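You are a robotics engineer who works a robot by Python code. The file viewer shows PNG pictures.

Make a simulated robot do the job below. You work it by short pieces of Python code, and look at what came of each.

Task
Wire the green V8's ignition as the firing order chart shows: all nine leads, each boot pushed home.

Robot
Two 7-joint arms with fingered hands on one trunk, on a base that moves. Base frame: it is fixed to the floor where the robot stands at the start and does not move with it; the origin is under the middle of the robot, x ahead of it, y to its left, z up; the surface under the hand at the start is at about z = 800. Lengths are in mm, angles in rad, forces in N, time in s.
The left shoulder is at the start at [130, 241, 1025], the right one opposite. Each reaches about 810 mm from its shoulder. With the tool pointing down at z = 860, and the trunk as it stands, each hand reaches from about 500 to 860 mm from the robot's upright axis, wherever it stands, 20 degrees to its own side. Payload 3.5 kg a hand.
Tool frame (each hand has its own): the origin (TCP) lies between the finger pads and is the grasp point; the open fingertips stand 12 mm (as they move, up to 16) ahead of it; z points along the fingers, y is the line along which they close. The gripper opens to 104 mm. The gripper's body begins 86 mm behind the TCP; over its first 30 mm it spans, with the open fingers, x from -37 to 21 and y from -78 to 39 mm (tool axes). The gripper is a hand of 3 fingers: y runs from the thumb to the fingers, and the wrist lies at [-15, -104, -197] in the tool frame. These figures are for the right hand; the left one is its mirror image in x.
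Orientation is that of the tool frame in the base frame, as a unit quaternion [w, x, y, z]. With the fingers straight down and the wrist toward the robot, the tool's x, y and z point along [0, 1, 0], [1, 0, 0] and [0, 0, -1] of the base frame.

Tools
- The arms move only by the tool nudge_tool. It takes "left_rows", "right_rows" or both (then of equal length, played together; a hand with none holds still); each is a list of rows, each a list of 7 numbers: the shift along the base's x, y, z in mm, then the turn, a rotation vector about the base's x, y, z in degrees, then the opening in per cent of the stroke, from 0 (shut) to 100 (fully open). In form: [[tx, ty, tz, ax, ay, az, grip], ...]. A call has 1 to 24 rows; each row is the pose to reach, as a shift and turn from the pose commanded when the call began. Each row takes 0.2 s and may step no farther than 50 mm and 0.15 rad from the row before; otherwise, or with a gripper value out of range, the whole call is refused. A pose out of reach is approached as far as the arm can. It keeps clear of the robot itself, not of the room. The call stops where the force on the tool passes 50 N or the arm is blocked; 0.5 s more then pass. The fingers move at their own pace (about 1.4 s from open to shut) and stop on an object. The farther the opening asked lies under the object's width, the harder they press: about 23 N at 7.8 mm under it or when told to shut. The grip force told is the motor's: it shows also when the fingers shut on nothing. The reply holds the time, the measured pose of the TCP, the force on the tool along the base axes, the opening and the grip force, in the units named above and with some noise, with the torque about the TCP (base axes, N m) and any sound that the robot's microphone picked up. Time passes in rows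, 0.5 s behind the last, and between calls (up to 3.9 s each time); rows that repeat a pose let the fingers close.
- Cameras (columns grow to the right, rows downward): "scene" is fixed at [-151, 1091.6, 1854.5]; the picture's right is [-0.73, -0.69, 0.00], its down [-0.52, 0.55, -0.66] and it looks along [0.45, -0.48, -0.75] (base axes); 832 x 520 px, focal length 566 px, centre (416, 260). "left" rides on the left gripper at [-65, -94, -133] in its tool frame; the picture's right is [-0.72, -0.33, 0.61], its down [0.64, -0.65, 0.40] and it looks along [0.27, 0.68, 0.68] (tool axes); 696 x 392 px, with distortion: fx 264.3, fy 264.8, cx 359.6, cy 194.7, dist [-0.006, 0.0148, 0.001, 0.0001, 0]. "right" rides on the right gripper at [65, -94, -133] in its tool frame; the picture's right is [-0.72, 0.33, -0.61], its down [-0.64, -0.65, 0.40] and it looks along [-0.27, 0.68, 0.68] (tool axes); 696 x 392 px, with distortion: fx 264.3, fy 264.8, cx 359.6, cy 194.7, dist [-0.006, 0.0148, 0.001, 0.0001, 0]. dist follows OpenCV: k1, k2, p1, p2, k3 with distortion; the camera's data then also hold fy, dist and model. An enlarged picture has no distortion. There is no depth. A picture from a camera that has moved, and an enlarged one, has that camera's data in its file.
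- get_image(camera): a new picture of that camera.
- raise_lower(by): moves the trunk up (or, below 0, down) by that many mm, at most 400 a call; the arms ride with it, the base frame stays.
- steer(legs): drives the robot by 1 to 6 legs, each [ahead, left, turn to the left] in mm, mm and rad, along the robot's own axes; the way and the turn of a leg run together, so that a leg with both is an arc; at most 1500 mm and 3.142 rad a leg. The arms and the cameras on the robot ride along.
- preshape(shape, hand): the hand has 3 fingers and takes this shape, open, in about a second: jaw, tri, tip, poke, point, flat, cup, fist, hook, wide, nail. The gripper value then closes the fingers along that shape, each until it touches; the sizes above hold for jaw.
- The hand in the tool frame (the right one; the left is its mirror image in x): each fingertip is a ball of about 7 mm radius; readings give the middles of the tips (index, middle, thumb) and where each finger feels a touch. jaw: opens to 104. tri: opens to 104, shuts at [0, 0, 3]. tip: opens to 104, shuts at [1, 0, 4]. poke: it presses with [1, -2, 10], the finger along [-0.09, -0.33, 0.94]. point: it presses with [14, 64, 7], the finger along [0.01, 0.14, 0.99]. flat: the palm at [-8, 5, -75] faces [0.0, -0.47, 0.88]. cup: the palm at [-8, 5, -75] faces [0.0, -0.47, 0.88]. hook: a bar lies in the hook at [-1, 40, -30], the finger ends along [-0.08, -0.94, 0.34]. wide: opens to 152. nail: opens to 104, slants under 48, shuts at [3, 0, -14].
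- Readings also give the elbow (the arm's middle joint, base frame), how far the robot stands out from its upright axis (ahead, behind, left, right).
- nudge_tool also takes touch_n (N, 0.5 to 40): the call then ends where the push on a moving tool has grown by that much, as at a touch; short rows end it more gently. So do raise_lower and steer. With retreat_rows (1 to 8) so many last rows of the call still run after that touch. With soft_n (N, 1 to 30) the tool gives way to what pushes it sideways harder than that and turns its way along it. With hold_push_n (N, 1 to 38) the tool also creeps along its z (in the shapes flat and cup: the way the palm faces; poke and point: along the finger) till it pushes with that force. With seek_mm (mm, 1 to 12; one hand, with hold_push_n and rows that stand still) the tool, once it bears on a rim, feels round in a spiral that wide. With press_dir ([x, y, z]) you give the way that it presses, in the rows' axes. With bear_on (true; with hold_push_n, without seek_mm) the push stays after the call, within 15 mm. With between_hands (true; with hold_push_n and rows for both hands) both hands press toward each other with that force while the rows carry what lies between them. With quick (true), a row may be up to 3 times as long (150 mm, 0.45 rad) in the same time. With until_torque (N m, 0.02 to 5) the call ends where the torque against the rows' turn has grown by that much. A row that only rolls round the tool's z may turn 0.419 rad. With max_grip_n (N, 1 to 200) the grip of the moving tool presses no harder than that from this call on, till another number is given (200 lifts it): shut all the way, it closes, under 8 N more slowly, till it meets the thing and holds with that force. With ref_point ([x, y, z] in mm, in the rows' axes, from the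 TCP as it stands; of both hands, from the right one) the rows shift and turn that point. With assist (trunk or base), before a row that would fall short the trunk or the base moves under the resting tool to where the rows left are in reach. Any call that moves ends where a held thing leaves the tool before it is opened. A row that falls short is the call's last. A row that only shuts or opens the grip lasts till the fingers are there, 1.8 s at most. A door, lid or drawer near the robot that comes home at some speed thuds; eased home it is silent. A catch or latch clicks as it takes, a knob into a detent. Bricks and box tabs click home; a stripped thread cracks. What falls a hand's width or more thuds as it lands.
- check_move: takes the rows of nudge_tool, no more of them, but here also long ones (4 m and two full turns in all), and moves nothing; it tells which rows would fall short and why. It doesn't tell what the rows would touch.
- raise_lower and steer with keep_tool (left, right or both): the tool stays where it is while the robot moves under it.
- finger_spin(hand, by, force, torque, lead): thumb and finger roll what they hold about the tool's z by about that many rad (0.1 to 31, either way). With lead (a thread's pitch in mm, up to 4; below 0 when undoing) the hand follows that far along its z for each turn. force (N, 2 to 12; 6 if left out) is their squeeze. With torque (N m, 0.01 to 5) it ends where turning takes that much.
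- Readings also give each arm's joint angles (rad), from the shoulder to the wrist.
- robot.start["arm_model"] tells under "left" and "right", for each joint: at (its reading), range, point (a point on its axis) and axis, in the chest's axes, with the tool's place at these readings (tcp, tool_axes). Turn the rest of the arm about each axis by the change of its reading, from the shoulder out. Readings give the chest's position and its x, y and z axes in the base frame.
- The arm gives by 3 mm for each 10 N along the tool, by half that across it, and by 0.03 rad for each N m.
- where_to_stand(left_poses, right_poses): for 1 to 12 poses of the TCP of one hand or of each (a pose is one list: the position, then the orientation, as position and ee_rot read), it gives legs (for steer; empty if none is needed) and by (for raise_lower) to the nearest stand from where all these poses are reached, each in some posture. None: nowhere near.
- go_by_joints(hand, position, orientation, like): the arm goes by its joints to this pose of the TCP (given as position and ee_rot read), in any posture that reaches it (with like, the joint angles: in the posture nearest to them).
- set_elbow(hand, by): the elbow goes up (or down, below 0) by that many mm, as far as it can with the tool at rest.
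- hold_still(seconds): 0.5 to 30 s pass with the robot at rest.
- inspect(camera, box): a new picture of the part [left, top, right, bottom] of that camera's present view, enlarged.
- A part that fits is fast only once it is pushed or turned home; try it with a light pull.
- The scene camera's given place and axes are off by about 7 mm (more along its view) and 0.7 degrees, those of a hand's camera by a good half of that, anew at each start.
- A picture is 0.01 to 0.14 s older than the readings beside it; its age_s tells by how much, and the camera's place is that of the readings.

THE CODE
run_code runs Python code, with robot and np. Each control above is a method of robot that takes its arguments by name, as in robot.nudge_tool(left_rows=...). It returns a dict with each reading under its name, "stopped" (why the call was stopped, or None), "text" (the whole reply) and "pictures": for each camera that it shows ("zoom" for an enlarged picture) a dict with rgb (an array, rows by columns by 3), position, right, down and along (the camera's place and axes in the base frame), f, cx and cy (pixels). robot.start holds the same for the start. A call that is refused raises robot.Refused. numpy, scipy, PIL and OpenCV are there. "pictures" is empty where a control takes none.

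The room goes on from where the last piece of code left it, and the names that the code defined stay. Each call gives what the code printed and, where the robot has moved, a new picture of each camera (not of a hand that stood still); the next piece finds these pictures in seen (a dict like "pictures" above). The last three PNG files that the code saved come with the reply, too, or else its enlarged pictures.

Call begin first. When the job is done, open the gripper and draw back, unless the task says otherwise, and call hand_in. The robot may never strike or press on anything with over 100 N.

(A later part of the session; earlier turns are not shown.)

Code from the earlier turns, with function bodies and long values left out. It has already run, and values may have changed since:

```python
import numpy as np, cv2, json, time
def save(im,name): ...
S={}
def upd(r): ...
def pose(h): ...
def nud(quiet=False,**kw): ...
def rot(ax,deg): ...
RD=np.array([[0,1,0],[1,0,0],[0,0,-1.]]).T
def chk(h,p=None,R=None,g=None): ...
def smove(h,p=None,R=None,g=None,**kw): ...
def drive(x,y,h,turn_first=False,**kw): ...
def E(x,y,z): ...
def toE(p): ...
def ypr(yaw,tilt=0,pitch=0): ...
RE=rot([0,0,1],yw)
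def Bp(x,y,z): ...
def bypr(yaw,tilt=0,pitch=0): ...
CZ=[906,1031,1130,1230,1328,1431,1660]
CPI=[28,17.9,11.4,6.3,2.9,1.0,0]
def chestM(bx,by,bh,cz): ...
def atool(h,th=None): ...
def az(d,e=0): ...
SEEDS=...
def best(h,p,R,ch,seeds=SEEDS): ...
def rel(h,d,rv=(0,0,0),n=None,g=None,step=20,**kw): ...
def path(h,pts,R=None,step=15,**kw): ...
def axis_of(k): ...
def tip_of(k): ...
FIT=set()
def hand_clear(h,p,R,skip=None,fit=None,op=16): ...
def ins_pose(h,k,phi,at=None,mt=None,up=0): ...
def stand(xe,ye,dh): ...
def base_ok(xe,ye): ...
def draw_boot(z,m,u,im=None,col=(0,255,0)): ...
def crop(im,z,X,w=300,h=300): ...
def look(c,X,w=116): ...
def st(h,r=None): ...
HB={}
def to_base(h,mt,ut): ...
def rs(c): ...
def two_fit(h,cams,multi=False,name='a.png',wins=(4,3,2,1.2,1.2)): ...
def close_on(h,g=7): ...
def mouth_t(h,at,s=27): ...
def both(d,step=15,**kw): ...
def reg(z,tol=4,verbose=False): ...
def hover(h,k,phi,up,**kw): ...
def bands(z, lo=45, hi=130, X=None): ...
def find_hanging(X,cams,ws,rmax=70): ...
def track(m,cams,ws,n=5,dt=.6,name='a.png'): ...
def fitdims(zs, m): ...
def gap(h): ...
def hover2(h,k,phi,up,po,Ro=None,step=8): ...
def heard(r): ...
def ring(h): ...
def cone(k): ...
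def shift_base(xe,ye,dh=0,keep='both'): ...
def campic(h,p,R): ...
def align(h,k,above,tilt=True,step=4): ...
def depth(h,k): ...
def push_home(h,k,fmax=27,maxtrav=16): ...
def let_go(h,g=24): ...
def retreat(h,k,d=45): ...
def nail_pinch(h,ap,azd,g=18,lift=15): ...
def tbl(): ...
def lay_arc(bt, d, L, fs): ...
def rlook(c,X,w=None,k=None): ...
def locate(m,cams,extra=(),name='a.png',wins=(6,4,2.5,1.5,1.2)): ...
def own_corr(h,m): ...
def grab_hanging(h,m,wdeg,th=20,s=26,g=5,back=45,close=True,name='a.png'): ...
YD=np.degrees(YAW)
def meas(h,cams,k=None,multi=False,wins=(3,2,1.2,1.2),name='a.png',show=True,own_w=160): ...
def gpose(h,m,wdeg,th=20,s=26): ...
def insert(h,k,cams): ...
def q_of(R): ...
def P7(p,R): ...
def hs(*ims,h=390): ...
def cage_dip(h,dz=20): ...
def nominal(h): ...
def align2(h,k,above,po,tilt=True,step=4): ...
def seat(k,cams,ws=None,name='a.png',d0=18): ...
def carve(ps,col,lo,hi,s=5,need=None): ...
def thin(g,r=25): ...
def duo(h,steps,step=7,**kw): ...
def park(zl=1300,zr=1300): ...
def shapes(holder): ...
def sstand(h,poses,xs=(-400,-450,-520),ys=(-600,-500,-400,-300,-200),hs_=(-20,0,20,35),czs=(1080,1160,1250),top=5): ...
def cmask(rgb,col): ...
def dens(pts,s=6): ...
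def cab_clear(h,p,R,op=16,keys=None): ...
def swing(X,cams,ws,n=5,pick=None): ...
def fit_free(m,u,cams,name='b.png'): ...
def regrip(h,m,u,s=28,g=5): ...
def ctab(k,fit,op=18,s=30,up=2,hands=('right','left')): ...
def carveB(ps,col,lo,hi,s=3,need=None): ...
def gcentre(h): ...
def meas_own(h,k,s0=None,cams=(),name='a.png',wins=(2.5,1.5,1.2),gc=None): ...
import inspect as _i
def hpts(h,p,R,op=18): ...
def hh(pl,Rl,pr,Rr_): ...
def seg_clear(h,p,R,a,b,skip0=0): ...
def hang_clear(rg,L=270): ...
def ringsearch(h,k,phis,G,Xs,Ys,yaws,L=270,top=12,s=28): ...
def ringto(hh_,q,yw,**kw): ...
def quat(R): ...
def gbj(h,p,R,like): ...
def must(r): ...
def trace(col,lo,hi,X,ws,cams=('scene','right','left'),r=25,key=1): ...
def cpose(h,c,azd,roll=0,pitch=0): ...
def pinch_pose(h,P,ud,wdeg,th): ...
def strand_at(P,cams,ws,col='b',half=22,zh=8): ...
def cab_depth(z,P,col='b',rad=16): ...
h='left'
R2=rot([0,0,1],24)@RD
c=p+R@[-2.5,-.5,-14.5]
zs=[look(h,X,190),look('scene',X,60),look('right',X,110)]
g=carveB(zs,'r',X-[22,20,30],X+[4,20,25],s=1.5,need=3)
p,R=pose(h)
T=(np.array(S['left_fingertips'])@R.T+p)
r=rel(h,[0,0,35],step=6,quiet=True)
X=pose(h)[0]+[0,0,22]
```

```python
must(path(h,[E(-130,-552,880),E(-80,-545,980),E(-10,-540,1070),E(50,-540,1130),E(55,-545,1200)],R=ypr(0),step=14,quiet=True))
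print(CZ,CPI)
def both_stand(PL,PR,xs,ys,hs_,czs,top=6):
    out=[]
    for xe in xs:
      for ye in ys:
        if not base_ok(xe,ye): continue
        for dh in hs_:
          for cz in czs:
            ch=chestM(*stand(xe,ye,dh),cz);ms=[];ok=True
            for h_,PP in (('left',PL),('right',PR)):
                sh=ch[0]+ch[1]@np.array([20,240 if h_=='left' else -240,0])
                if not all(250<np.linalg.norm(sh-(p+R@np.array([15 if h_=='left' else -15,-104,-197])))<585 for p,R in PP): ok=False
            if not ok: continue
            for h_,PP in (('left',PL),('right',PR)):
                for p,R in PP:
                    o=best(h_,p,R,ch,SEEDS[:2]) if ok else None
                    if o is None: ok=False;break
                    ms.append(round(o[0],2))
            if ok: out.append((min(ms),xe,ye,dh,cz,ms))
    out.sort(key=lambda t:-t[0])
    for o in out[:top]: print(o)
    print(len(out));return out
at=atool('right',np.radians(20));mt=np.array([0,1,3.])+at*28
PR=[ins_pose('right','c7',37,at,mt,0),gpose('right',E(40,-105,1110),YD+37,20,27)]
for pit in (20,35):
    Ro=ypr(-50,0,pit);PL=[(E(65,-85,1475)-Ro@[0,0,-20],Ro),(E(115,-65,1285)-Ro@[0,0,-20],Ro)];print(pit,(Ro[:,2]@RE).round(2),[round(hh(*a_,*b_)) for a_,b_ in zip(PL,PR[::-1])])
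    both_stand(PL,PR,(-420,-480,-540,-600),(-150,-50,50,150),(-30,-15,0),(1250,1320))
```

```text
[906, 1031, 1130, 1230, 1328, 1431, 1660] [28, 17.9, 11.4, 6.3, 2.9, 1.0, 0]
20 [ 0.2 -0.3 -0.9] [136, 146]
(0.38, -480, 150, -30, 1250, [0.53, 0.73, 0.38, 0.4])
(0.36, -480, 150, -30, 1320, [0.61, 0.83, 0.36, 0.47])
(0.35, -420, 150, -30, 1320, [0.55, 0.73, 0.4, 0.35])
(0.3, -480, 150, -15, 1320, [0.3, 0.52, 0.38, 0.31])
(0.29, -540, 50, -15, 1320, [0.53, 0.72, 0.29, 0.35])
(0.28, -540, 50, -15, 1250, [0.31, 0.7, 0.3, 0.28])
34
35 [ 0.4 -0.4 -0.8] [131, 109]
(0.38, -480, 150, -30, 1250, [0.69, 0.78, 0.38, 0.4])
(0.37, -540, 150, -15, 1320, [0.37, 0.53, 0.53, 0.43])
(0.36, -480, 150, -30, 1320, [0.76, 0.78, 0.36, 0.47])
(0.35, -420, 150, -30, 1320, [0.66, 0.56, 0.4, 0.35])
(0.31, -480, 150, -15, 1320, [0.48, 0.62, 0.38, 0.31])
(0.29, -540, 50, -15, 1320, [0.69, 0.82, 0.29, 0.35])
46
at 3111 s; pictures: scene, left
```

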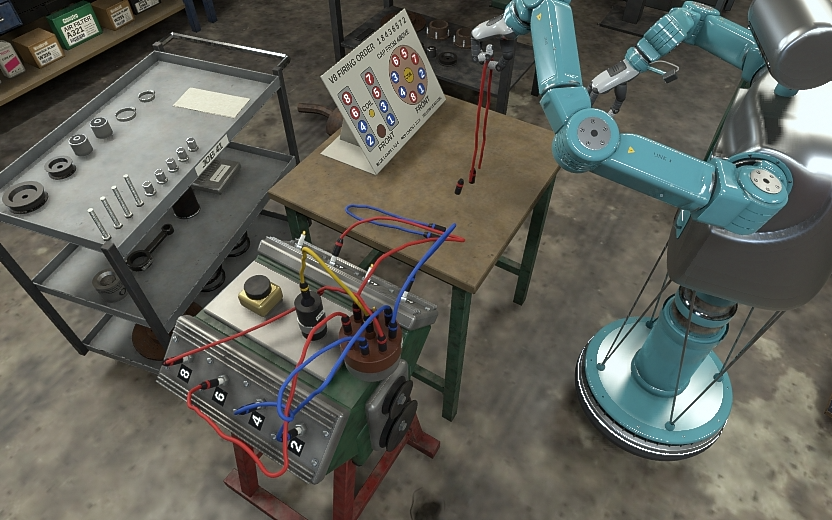

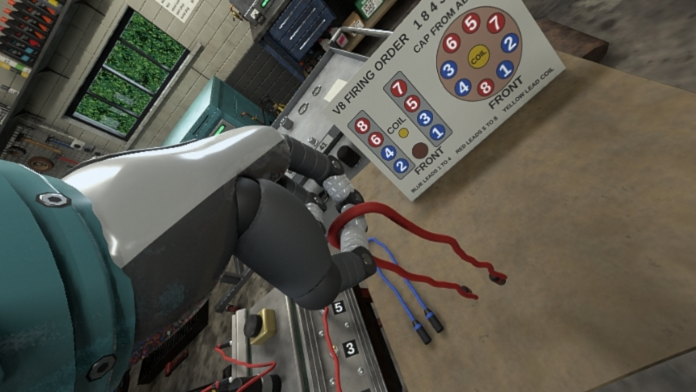

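```python
must(smove('right',Bp(450,-280,1130),bypr(20),step=30,quiet=True))
r=upd(robot.raise_lower(by=150));print(S['chest position'],pose('left')[0])
must(smove('left',Bp(560,150,1475),bypr(-20,0,20),step=10,astep=3,quiet=True))
drive(*stand(-700,-300,0))
drive(*stand(-660,150,-25))
print(toE(pose('left')[0]),toE(pose('right')[0]))
```

```text
[-67.6, -81.7, 1319.8] [ 490.2  199.7 1349.8]
stop=None | l p=[210.6, 554.1, 1474.5] F=[-0.4, -0.4, -0.6] w=0.0 g=8.0 | r p=[196.2, 109.4, 1281.3] F=[0.2, 0.3, 0.4] w=36.9 g=0.1
base [-304.0, 286.0, 0.214]
stop=None | l p=[219.8, 744.5, 1475.6] F=[0.1, 0.4, 0.6] w=0.0 g=8.0 | r p=[17.4, 347.4, 1280.9] F=[0.2, -0.1, 0.0] w=36.9 g=0.0
base [-358.5, 726.4, -0.228]
[ -89.7   45.  1475.6] [-373.2 -298.9 1280.9]
at 3130 s; pictures: scene, right, left
```

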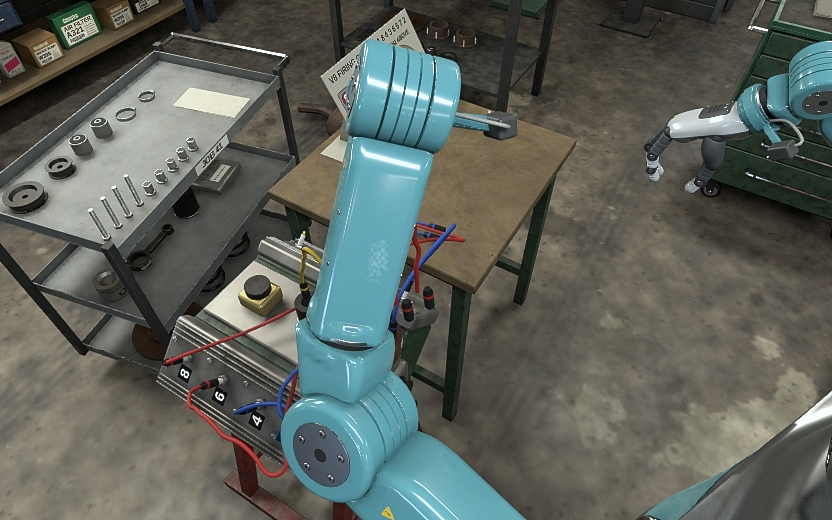

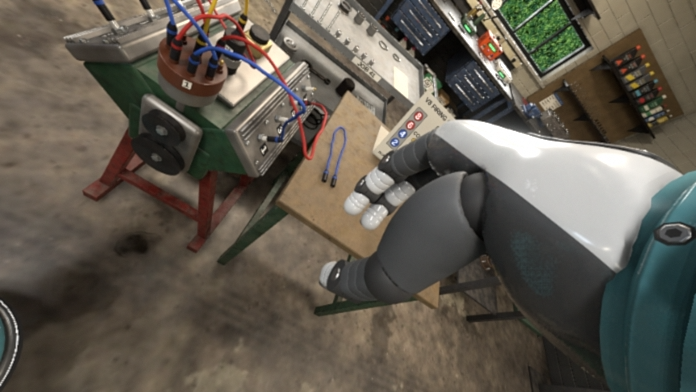

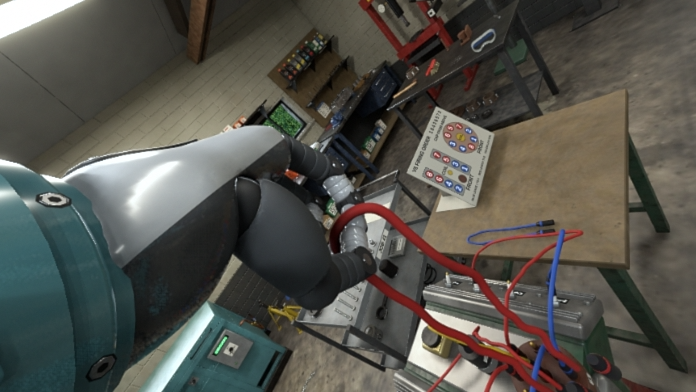

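```python
must(smove('right',E(-330,-250,1290),ypr(0),step=25,quiet=True))
must(ringto('left',(-95,-85,1492),-50) if False else smove('left',E(-95,-85,1475),ypr(-50,0,15),step=8,astep=3,quiet=True))
drive(*stand(-490,150,-25))
print(toE(pose('left')[0]),toE(pose('right')[0]),np.round(S['left_joint angles'],2))
pg,Rg=gpose('right',E(45,-105,1130),YD+37,20,27)
must(smove('right',pg-az(YD+37)*110+[0,0,25],Rg,step=25,quiet=True))
upd(robot.hold_still(seconds=30))
X=E(70,-90,1160)
zs,out=find_hanging(X,['right','scene'],[260,110],rmax=90)
for m,e in out: print(toE(m).round(1),round(e,2))
save(hs(*[z['rgb'] for z in zs]),'a.png')
```

```text
stop=None | l p=[413.3, 658.0, 1473.0] F=[0.5, 0.2, 0.7] w=0.0 g=7.9 | r p=[222.1, 441.9, 1291.1] F=[0.9, -0.2, 0.3] w=36.9 g=0.0
base [-194.6, 753.6, -0.217]
[  80.5  -81.3 1473. ] [-152.9 -250.9 1291.1] [ 2.   0.  -0.7  0.8  0.9 -1.5  0.2]
at 3174 s; pictures: scene, right, left, a.png
```

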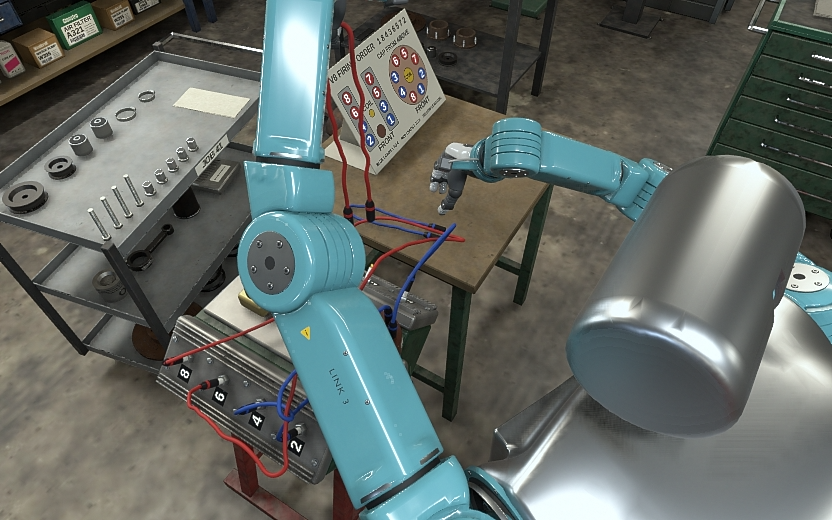

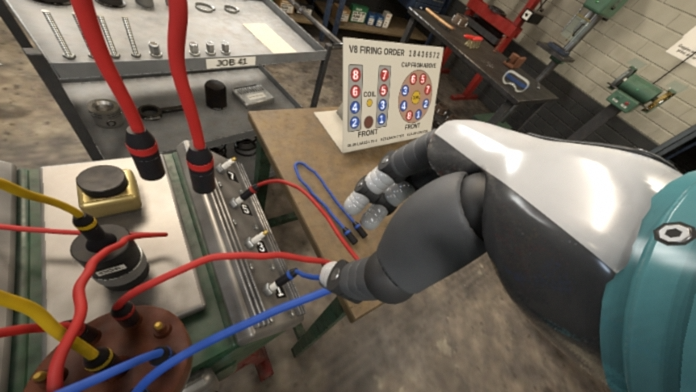

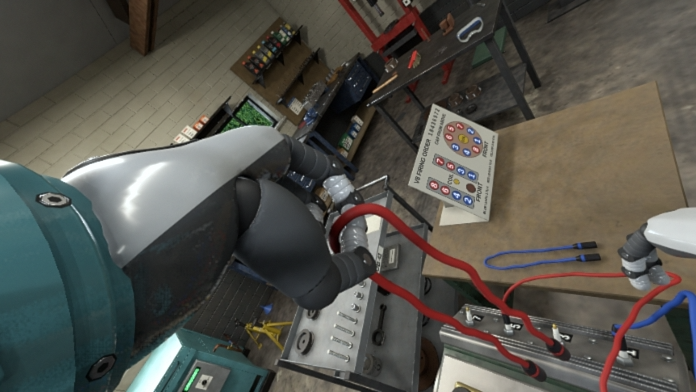

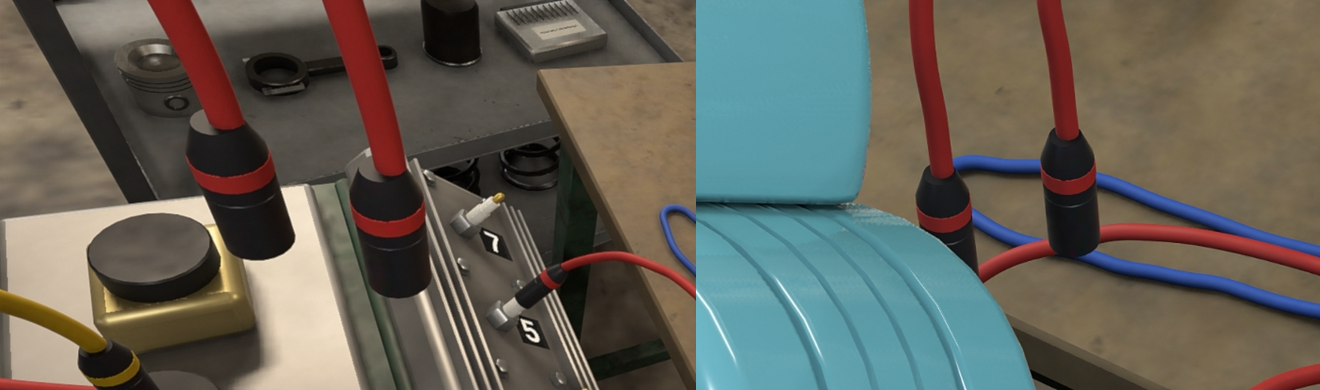

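```python
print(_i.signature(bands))
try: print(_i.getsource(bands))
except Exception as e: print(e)
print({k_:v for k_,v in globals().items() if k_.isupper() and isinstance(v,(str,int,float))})
upd(robot.hold_still(seconds=25))
```

```text
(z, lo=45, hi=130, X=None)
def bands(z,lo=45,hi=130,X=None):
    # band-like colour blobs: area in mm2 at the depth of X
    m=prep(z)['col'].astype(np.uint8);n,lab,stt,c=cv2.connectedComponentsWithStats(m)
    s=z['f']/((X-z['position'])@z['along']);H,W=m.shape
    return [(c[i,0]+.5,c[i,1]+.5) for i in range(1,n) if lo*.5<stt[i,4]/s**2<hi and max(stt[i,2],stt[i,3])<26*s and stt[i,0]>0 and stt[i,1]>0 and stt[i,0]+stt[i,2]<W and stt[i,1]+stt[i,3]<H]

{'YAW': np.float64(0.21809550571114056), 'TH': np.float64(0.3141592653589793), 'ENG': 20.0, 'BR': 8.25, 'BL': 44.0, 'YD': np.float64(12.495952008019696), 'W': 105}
at 3200 s; pictures: scene
```

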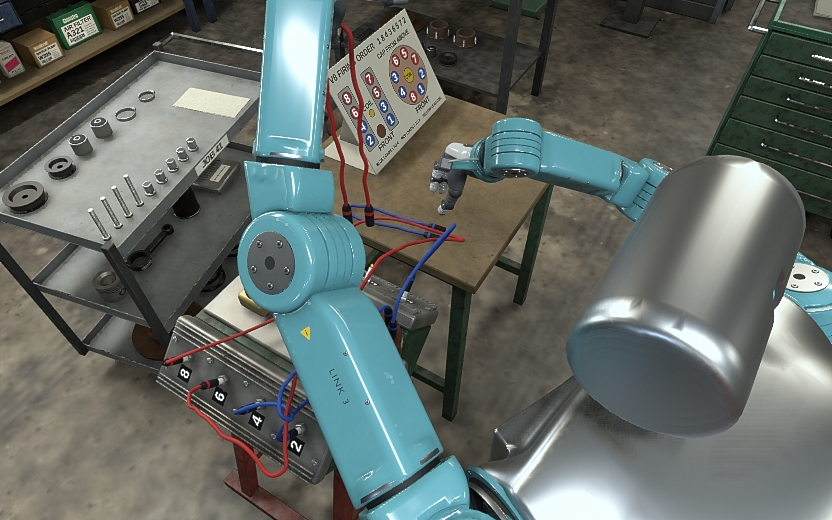

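```python
for cams,ws in ((['right','scene'],[260,110]),(['right','left'],[260,160])):
    zs,out=find_hanging(X,cams,ws,rmax=90)
    print([len(bands(z,X=X)) for z in zs],[(toE(m).round(1).tolist(),round(e,2)) for m,e in out])
    if cams[1]=='scene': save(hs(*[z['rgb'] for z in zs]),'a.png')
```

```text
[2, 2] [([87.2, -78.0, 1134.7], 0.49), ([49.9, -90.8, 1137.9], 0.55)]
[2, 2] [([87.4, -78.9, 1135.0], 0.11), ([50.1, -92.1, 1138.7], 0.32)]
at 3203 s; pictures: a.png
```

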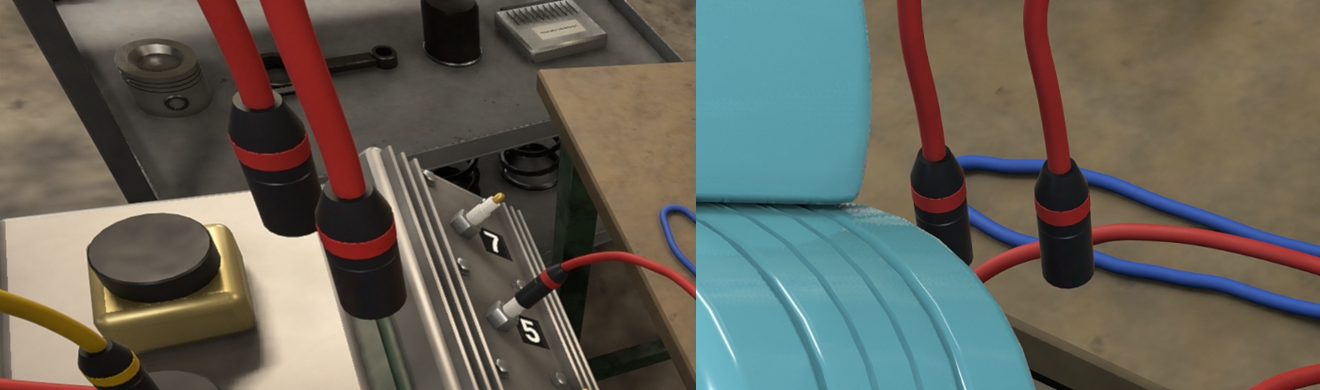

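```python
m=min(out,key=lambda o:toE(o[0])[0])[0]
c,sp=swing(m,['right','scene'],[170,70],n=6)
if sp>5:
    upd(robot.hold_still(seconds=30));c,sp=swing(c,['right','scene'],[170,70],n=6)
m,zs=locate(c,['right','scene'],name='b.png')
h='right';k='c7'
if sp<=5 and np.linalg.norm(m-c)<5:
    m[:2]=(m[:2]+c[:2])/2
    r=grab_hanging(h,m,YD+37,th=20,s=27)
```

```text
[  86.1  -76.9 1134.4]
centre [  86.1  -76.9 1134.4] span [0. 0. 0.]
boot [  85.4  -76.6 1134.6] [-0.18, 0.12, 0.98] [(23, 41), (43, 55)] [(1, [-1.1, -1.9]), (1, [-0.6, -0.4])]
own view [4.7 0.5 2.8] [(31, 45)]
stop=None | r p=[415.0, 664.0, 1163.2] F=[0.1, 0.8, 0.3] w=36.9 g=0.1 || right joints allow a turn about the tool's z of: [0.698, -2.094]
stop=None | r p=[414.8, 664.1, 1163.4] F=[0.2, -0.8, -0.9] w=12.8 g=22.9 || right joints allow a turn about the tool's z of: [0.698, -2.094]
 tips [[9.4, 9.8, 3.3], [-8.8, 13.5, 3.0], [0.9, -9.2, 1.2]] touch [[5.2, 6.7, 2.2], [-7.0, 11.0, 3.2], [-0.4, -3.8, 0.4]]
at 3221 s; pictures: scene, right, b.png, a.png
```

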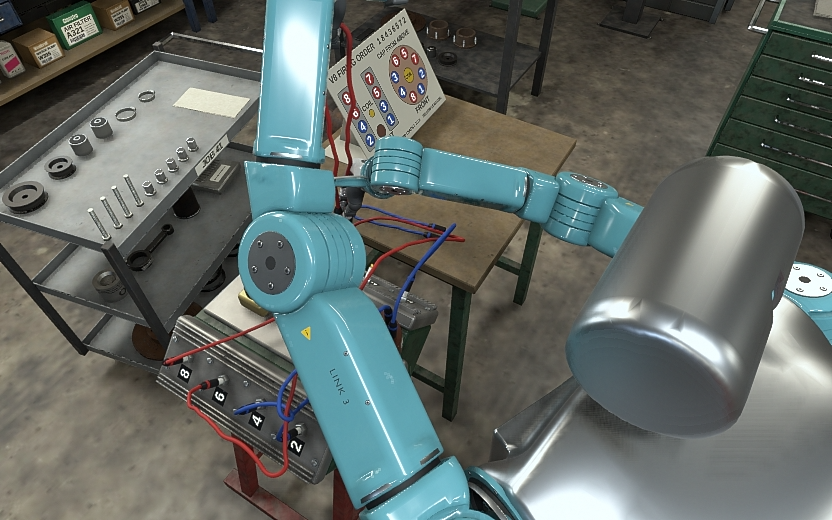

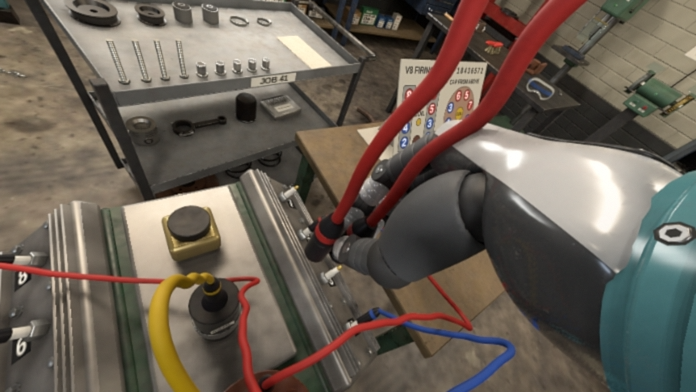

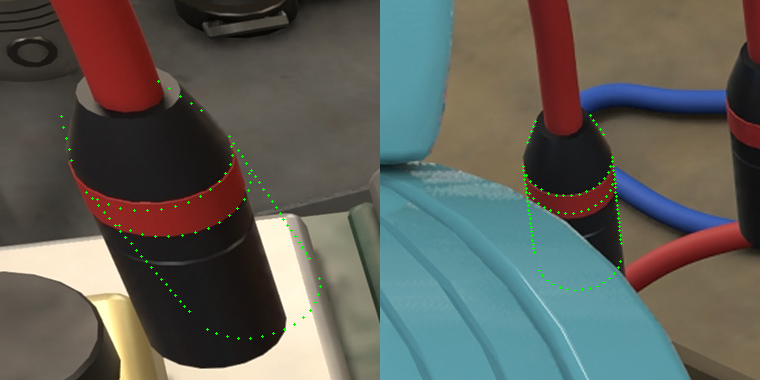

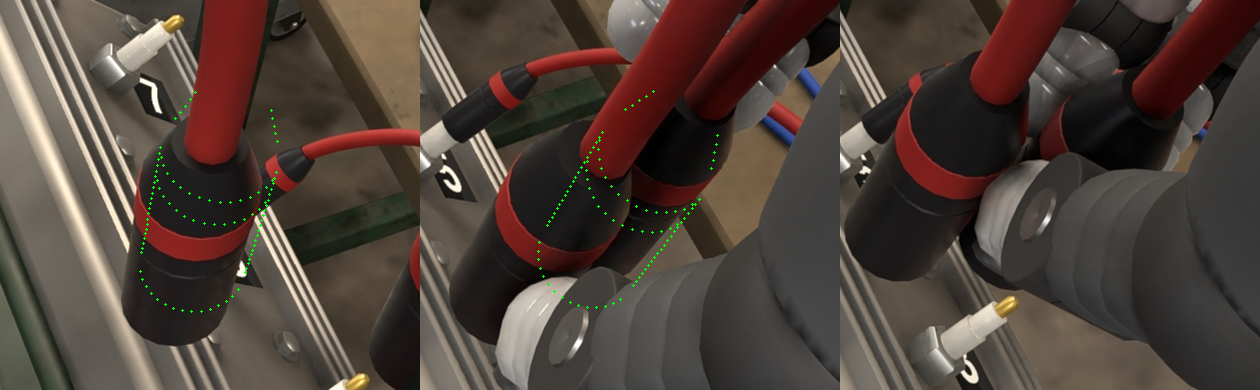

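```python
let_go(h,36)
must(smove('right',pg-az(YD+37)*110+[0,0,25],Rg,step=6,quiet=True))
upd(robot.hold_still(seconds=30));upd(robot.hold_still(seconds=30))
def pairs(X,cams,ws,n=5):
    o=[]
    for i in range(n):
        upd(robot.hold_still(seconds=.5+.13*i));zs,out=find_hanging(X,cams,ws,rmax=90);o.append([m for m,e in out]);print([toE(m).round(1).tolist() for m,e in out])
    return o,zs
o,zs=pairs(X,['right','scene'],[260,110])
save(hs(*[z['rgb'] for z in zs]),'a.png')
```

```text
[]
[]
[]
[]
[]
at 3296 s; pictures: scene, right, a.png
```

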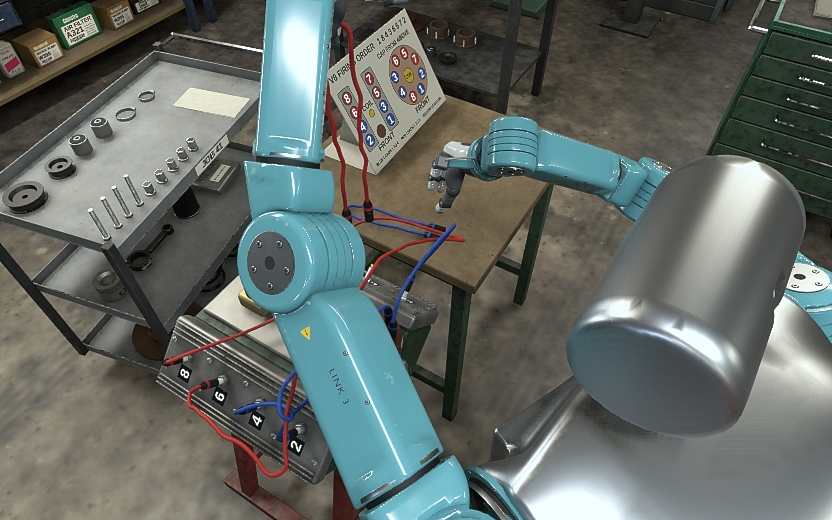

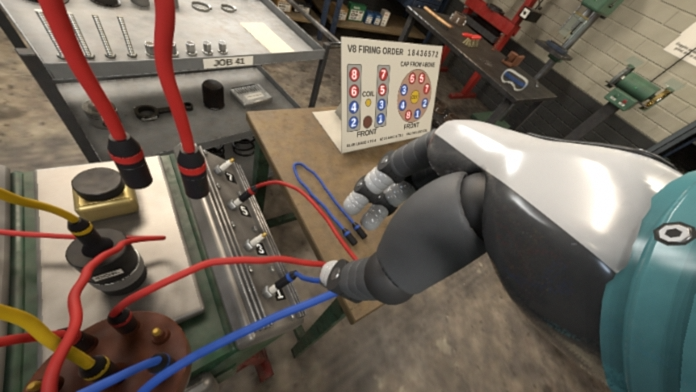

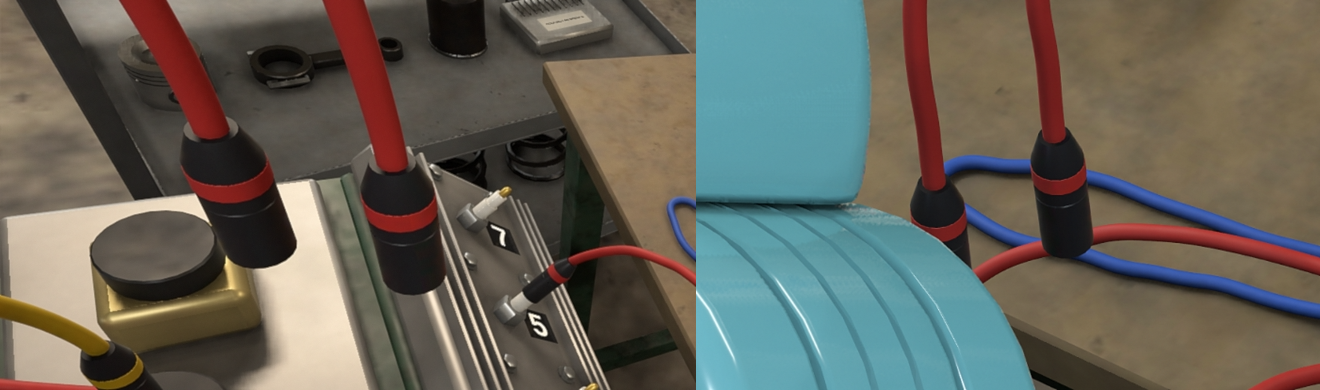

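```python
o,zs=pairs(X,['right','left'],[260,160],n=8)
save(hs(*[z['rgb'] for z in zs]),'a.png')
```

```text
[[80.6, -68.5, 1132.8], [59.2, -102.0, 1136.0]]
[[80.6, -68.4, 1132.8], [59.1, -102.1, 1136.1]]
[[80.6, -68.5, 1132.8], [59.2, -102.0, 1136.0]]
[[80.6, -68.4, 1132.9], [59.2, -101.9, 1136.0]]
[[80.5, -68.4, 1132.8], [59.0, -102.0, 1136.1]]
[[80.6, -68.5, 1132.8], [59.2, -102.1, 1136.0]]
[[80.6, -68.5, 1132.8], [59.2, -102.0, 1136.0]]
[[80.7, -68.4, 1132.7], [59.1, -102.0, 1136.0]]
at 3303 s; pictures: scene, a.png
```

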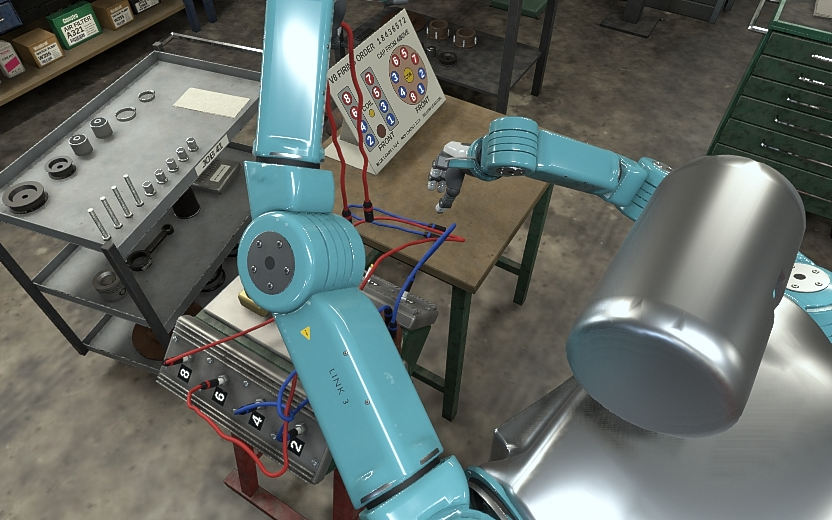

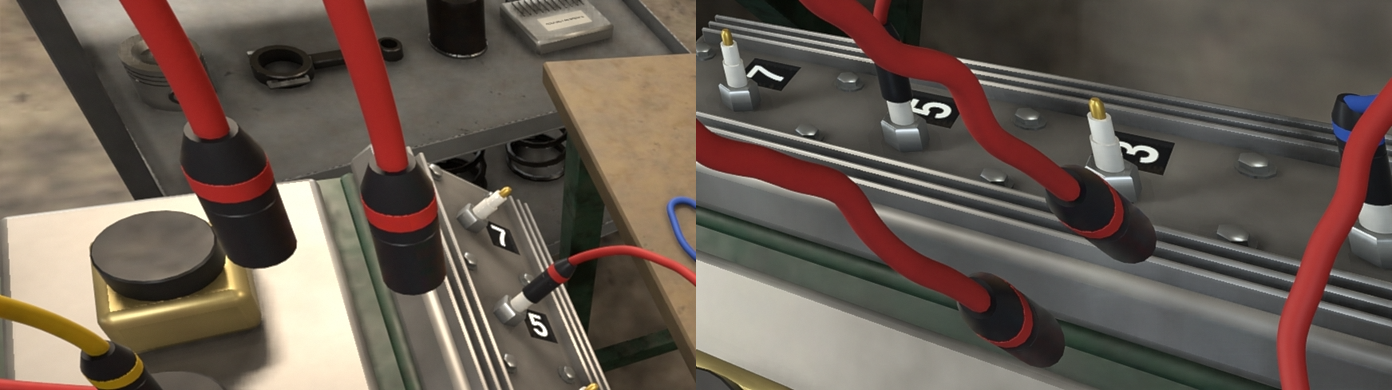

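```python
c=min(o[-1],key=lambda m:toE(m)[1])
m,zs=locate(c,['right','left','scene'],name='b.png')
if np.linalg.norm(m-c)<5:
    m[:2]=(m[:2]+c[:2])/2
    r=grab_hanging(h,m,YD+37,th=20,s=27);print(gap(h))
```

```text
boot [  58.2 -102.8 1135.6] [0.03, 0.02, 1.0] [(85, 93), (76, 92), (74, 88)] [(2, [-0.4, 0.1]), (1, [-0.4, 1.1]), (1, [-0.6, -0.6])]
own view [1.  0.1 0.6] [(64, 87)]
stop=None | r p=[398.1, 633.4, 1165.6] F=[-0.2, 1.0, 0.6] w=36.8 g=0.2 || right joints allow a turn about the tool's z of: [0.873, -2.269]
stop=None | r p=[397.9, 633.5, 1165.7] F=[-0.1, 0.4, -1.0] w=10.4 g=19.4 || right joints allow a turn about the tool's z of: [0.873, -2.269]
 tips [[7.4, 6.5, 3.0], [-9.1, 16.4, 3.7], [1.5, -7.1, 1.5]] touch [[4.1, 5.9, 1.1], [-6.8, 12.7, 4.2], [-1.1, -2.6, 0.9]]
314.65206514563835
at 3311 s; pictures: scene, right, b.png, a.png
```

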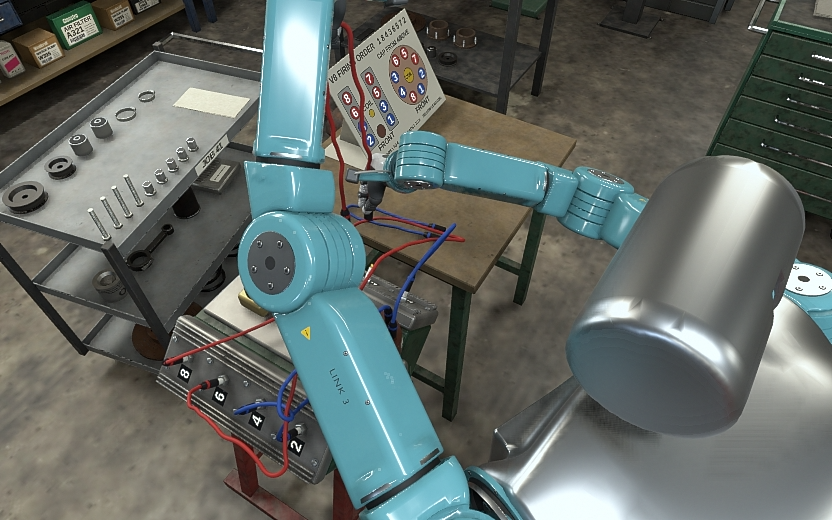

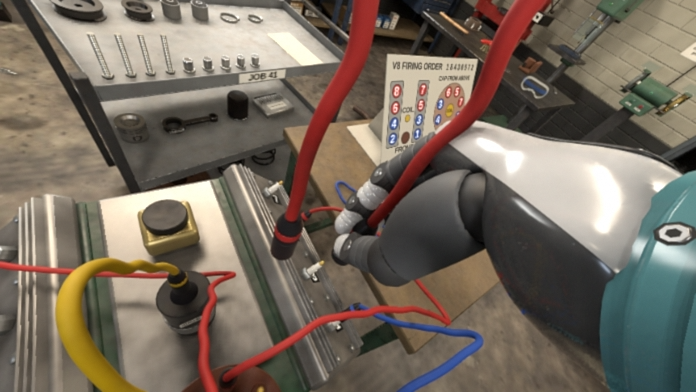

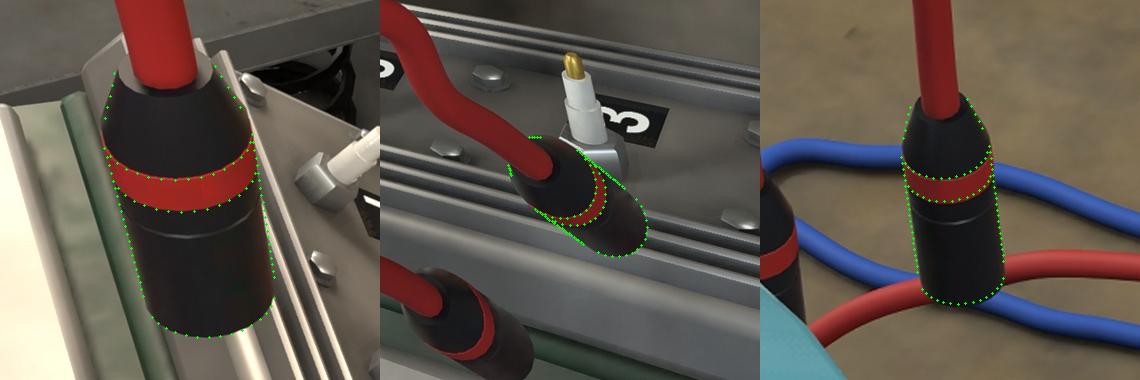

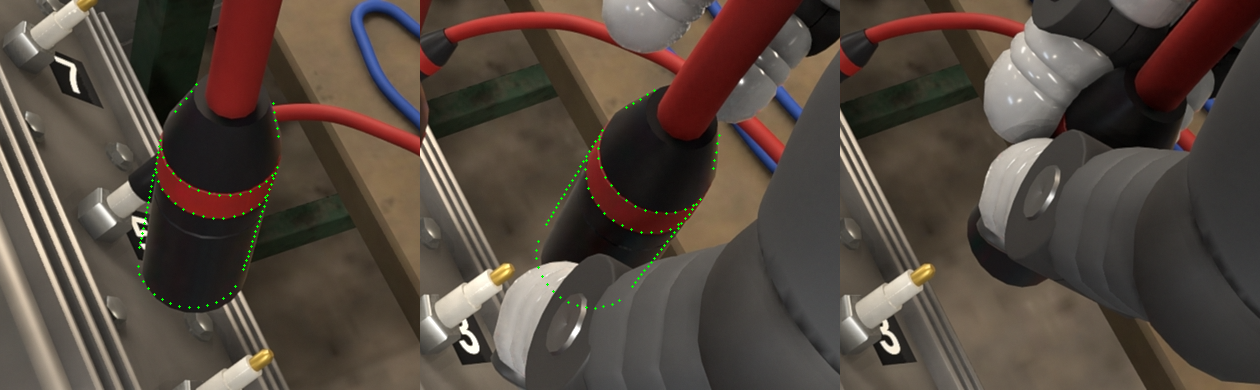

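```python
let_go(h,26)
p,R=pose(h);rel(h,-az(YD+37)*2.5+R[:,1]*.5,step=1.5,quiet=True)
upd(robot.hold_still(seconds=4))
z2=look(h,m+[0,0,22],150)
r=close_on(h,5);z3=look(h,m+[0,0,22],150)
save(np.hstack([crop(draw_boot(z2,m,np.array([0,0,1.])),z2,m+[0,0,22],420,390),crop(z3['rgb'],z3,m+[0,0,22],420,390)]),'a.png')
```

```text
stop=None | r p=[396.1, 631.2, 1165.4] F=[-0.1, -1.2, 0.4] w=11.9 g=21.6 || right joints allow a turn about the tool's z of: [0.873, -2.269]
 tips [[9.2, 12.6, 4.2], [-10.3, 12.2, 2.9], [-0.3, -8.8, 0.7]] touch [[6.0, 10.3, 2.8], [-6.0, 9.1, 7.0], [-0.1, -4.4, 1.9]]
at 3321 s; pictures: scene, a.png
```

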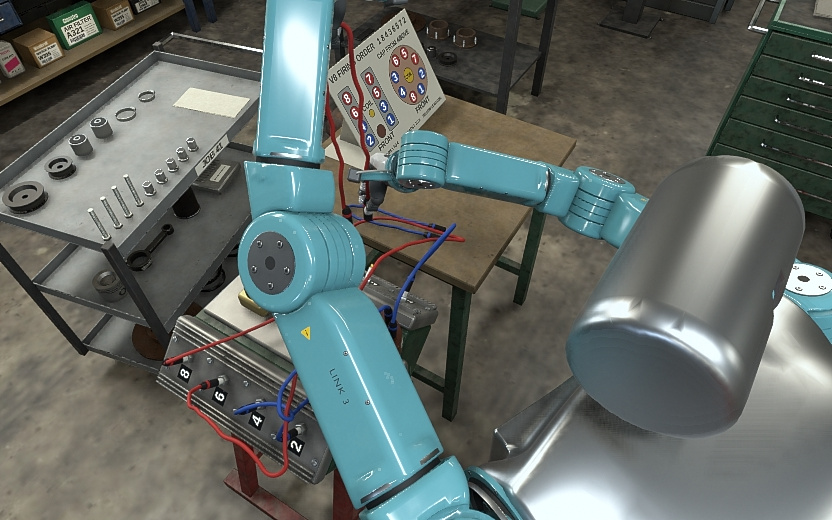

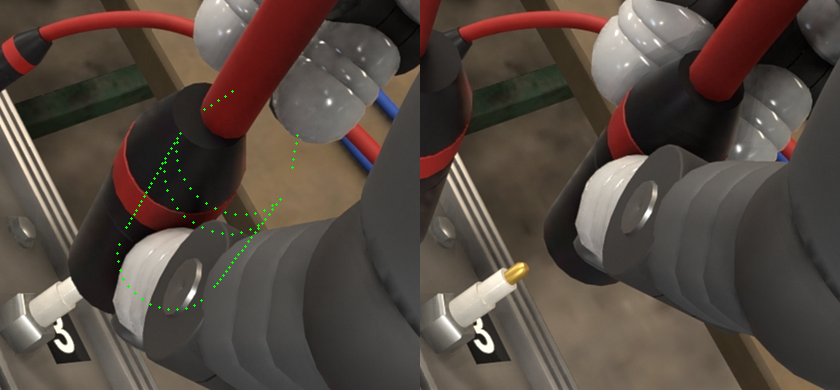

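```python
must(duo(h,[((50,-92,1130),(92,-80,1465)),((22,-50,1095),(118,-68,1412))],step=8))
for yw,pit in ((-80,0),(-70,0),(-70,8),(-60,8),(-50,10)):
    Ro=ypr(yw,0,pit);ok=[chk('left',E(120,-68,z_)-Ro@[0,0,-20],Ro)[0] for z_ in (1412,1340,1270)];print(yw,pit,ok)
```

```text
gap 293 [0.2, -0.1, 0.1] [0.0, -0.3, 0.2] w 11.9 19.4
gap 287 [-0.8, -0.4, 0.3] [0.2, -0.3, -0.9] w 11.0 16.9
-80 0 [False, False, True]
-70 0 [False, True, True]
-70 8 [True, True, True]
-60 8 [True, True, True]
-50 10 [True, True, True]
at 3329 s; pictures: scene, right, left
```

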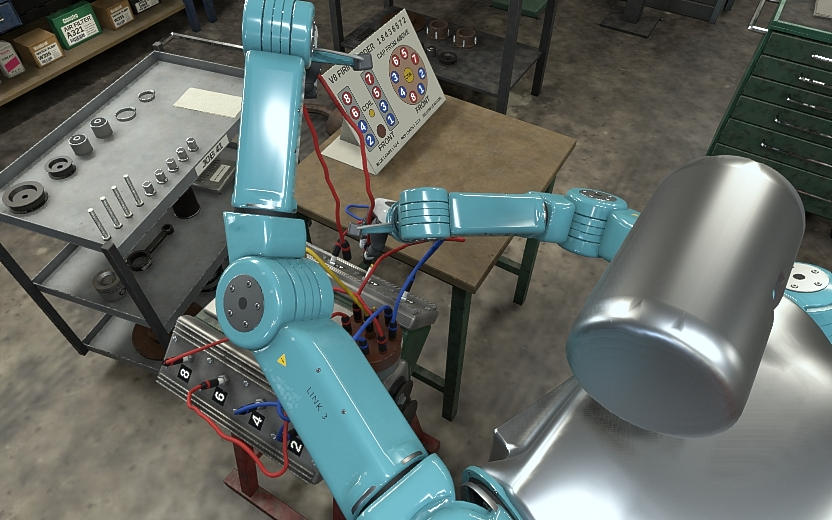

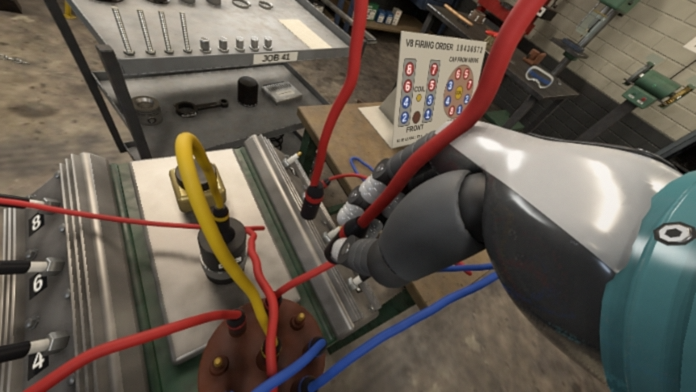

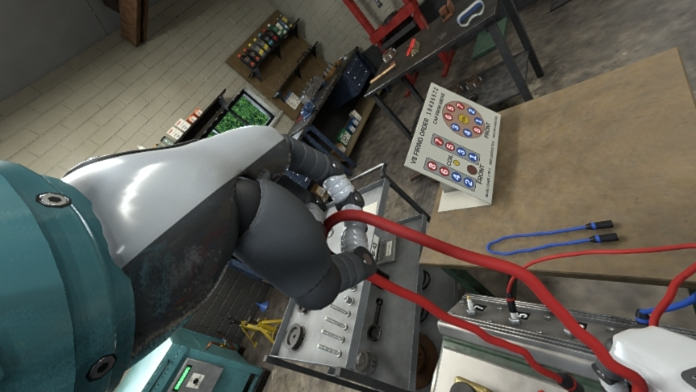

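```python
must(duo(h,[((10,-42,1050),(122,-68,1362))],step=7))
Ro=ypr(-72,0,4);must(smove('left',E(122,-68,1362)-Ro@[0,0,-20],Ro,step=7,astep=3,quiet=True))
upd(robot.hold_still(seconds=.8))
zs=meas(h,['right','left','scene'],k,multi=True,wins=(4,2.5,1.5,1.2));print(gap(h),S['right_touch'])
```

```text
gap 293 [-0.1, 0.9, -0.5] [-0.9, -1.5, 0.2] w 11.0 16.5
 in hand: mouth [-6.5  1.6 28.6] s26 [0.  3.6 3.5] a [-0.25, -0.08, 0.96] [(46, 60), (48, 57), (12, 15)] [(2, [0.5, 0.4]), (2, [-0.3, -0.9]), None] w 10.4 g 16.0
 to c7 : above tip 75.3 lateral(E) [-4.7  0.3  0. ] tilt 7.0
291.3251090621638 [[5.7, 10.2, 3.3], [-4.7, 7.8, 5.0], [1.0, -4.7, 1.4]]
at 3340 s; pictures: scene, right, left, a.png
```

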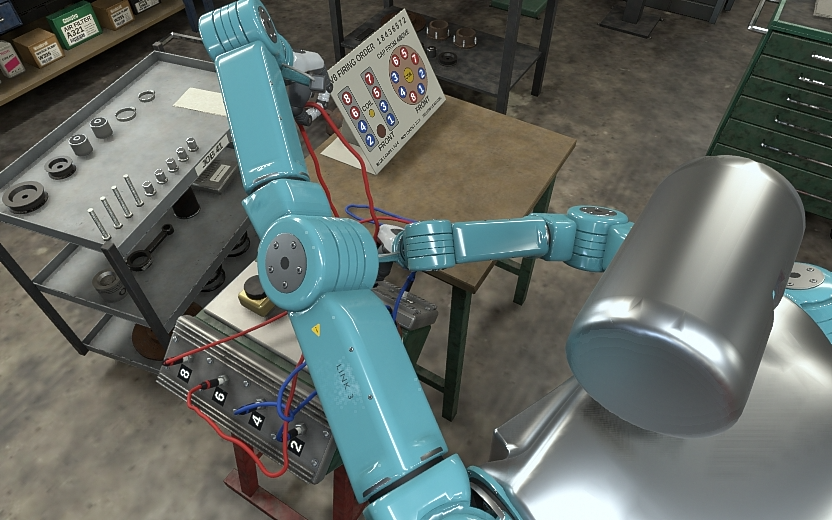

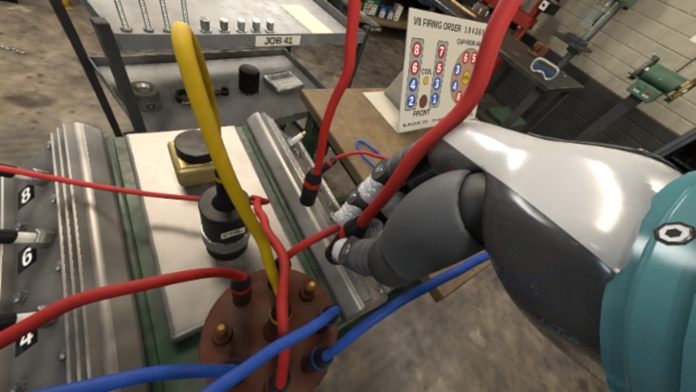

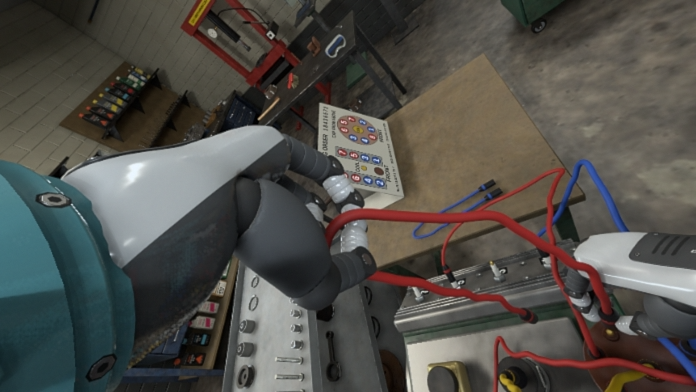

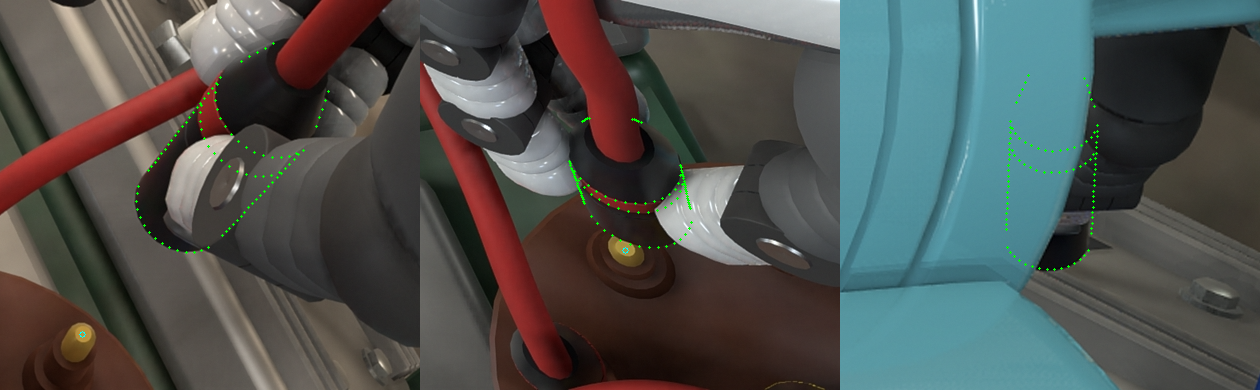

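```python
m,u=to_base(h,*HB[h]);p,R=pose(h);a=axis_of(k);cc=np.cross(-u,a);R2=rot(cc,np.degrees(np.arcsin(np.linalg.norm(cc)))*.8)@R
pf=tip_of(k)+a*18-R2@HB[h][0];print('room when seated',hand_clear(h,pf,R2,k,fit=FIT,op=12))
must(smove(h,m-R2@HB[h][0],R2,step=3,astep=2,quiet=True))
must(duo(h,[((10,-41,1015),(122,-68,1327)),((11,-40,993),(122,-68,1305)),((16,-40,990),(122,-68,1303))],step=5))
upd(robot.hold_still(seconds=.6))
zs=meas(h,['right','left'],k,multi=True,wins=(3,2,1.5,1.2));print(gap(h),S['right_touch'])
```

```text
room when seated (3.8, 'cC')
gap 292 [0.1, -0.5, -0.6] [-0.5, -0.2, -0.3] w 10.3 15.0
gap 289 [0.3, 0.0, 0.0] [0.8, 0.4, -0.7] w 8.5 14.2
gap 289 [-0.6, 0.0, 0.2] [-0.6, 0.3, 0.1] w 9.2 12.3
 in hand: mouth [-5.1 -0.9 27.1] s26 [2.  1.9 2.3] a [-0.27, -0.11, 0.96] [(46, 58), (34, 56)] [(1, [0.5, 0.0]), (1, [0.0, 2.2])] w 9.2 g 12.4
 to c7 : above tip 17.3 lateral(E) [-1.1  2.2  0. ] tilt 2.9
288.92634463756013 [[5.5, 9.4, 3.4], [-4.5, 8.5, 4.4], [0.7, -5.1, 3.1]]
at 3350 s; pictures: scene, right, left, a.png
```

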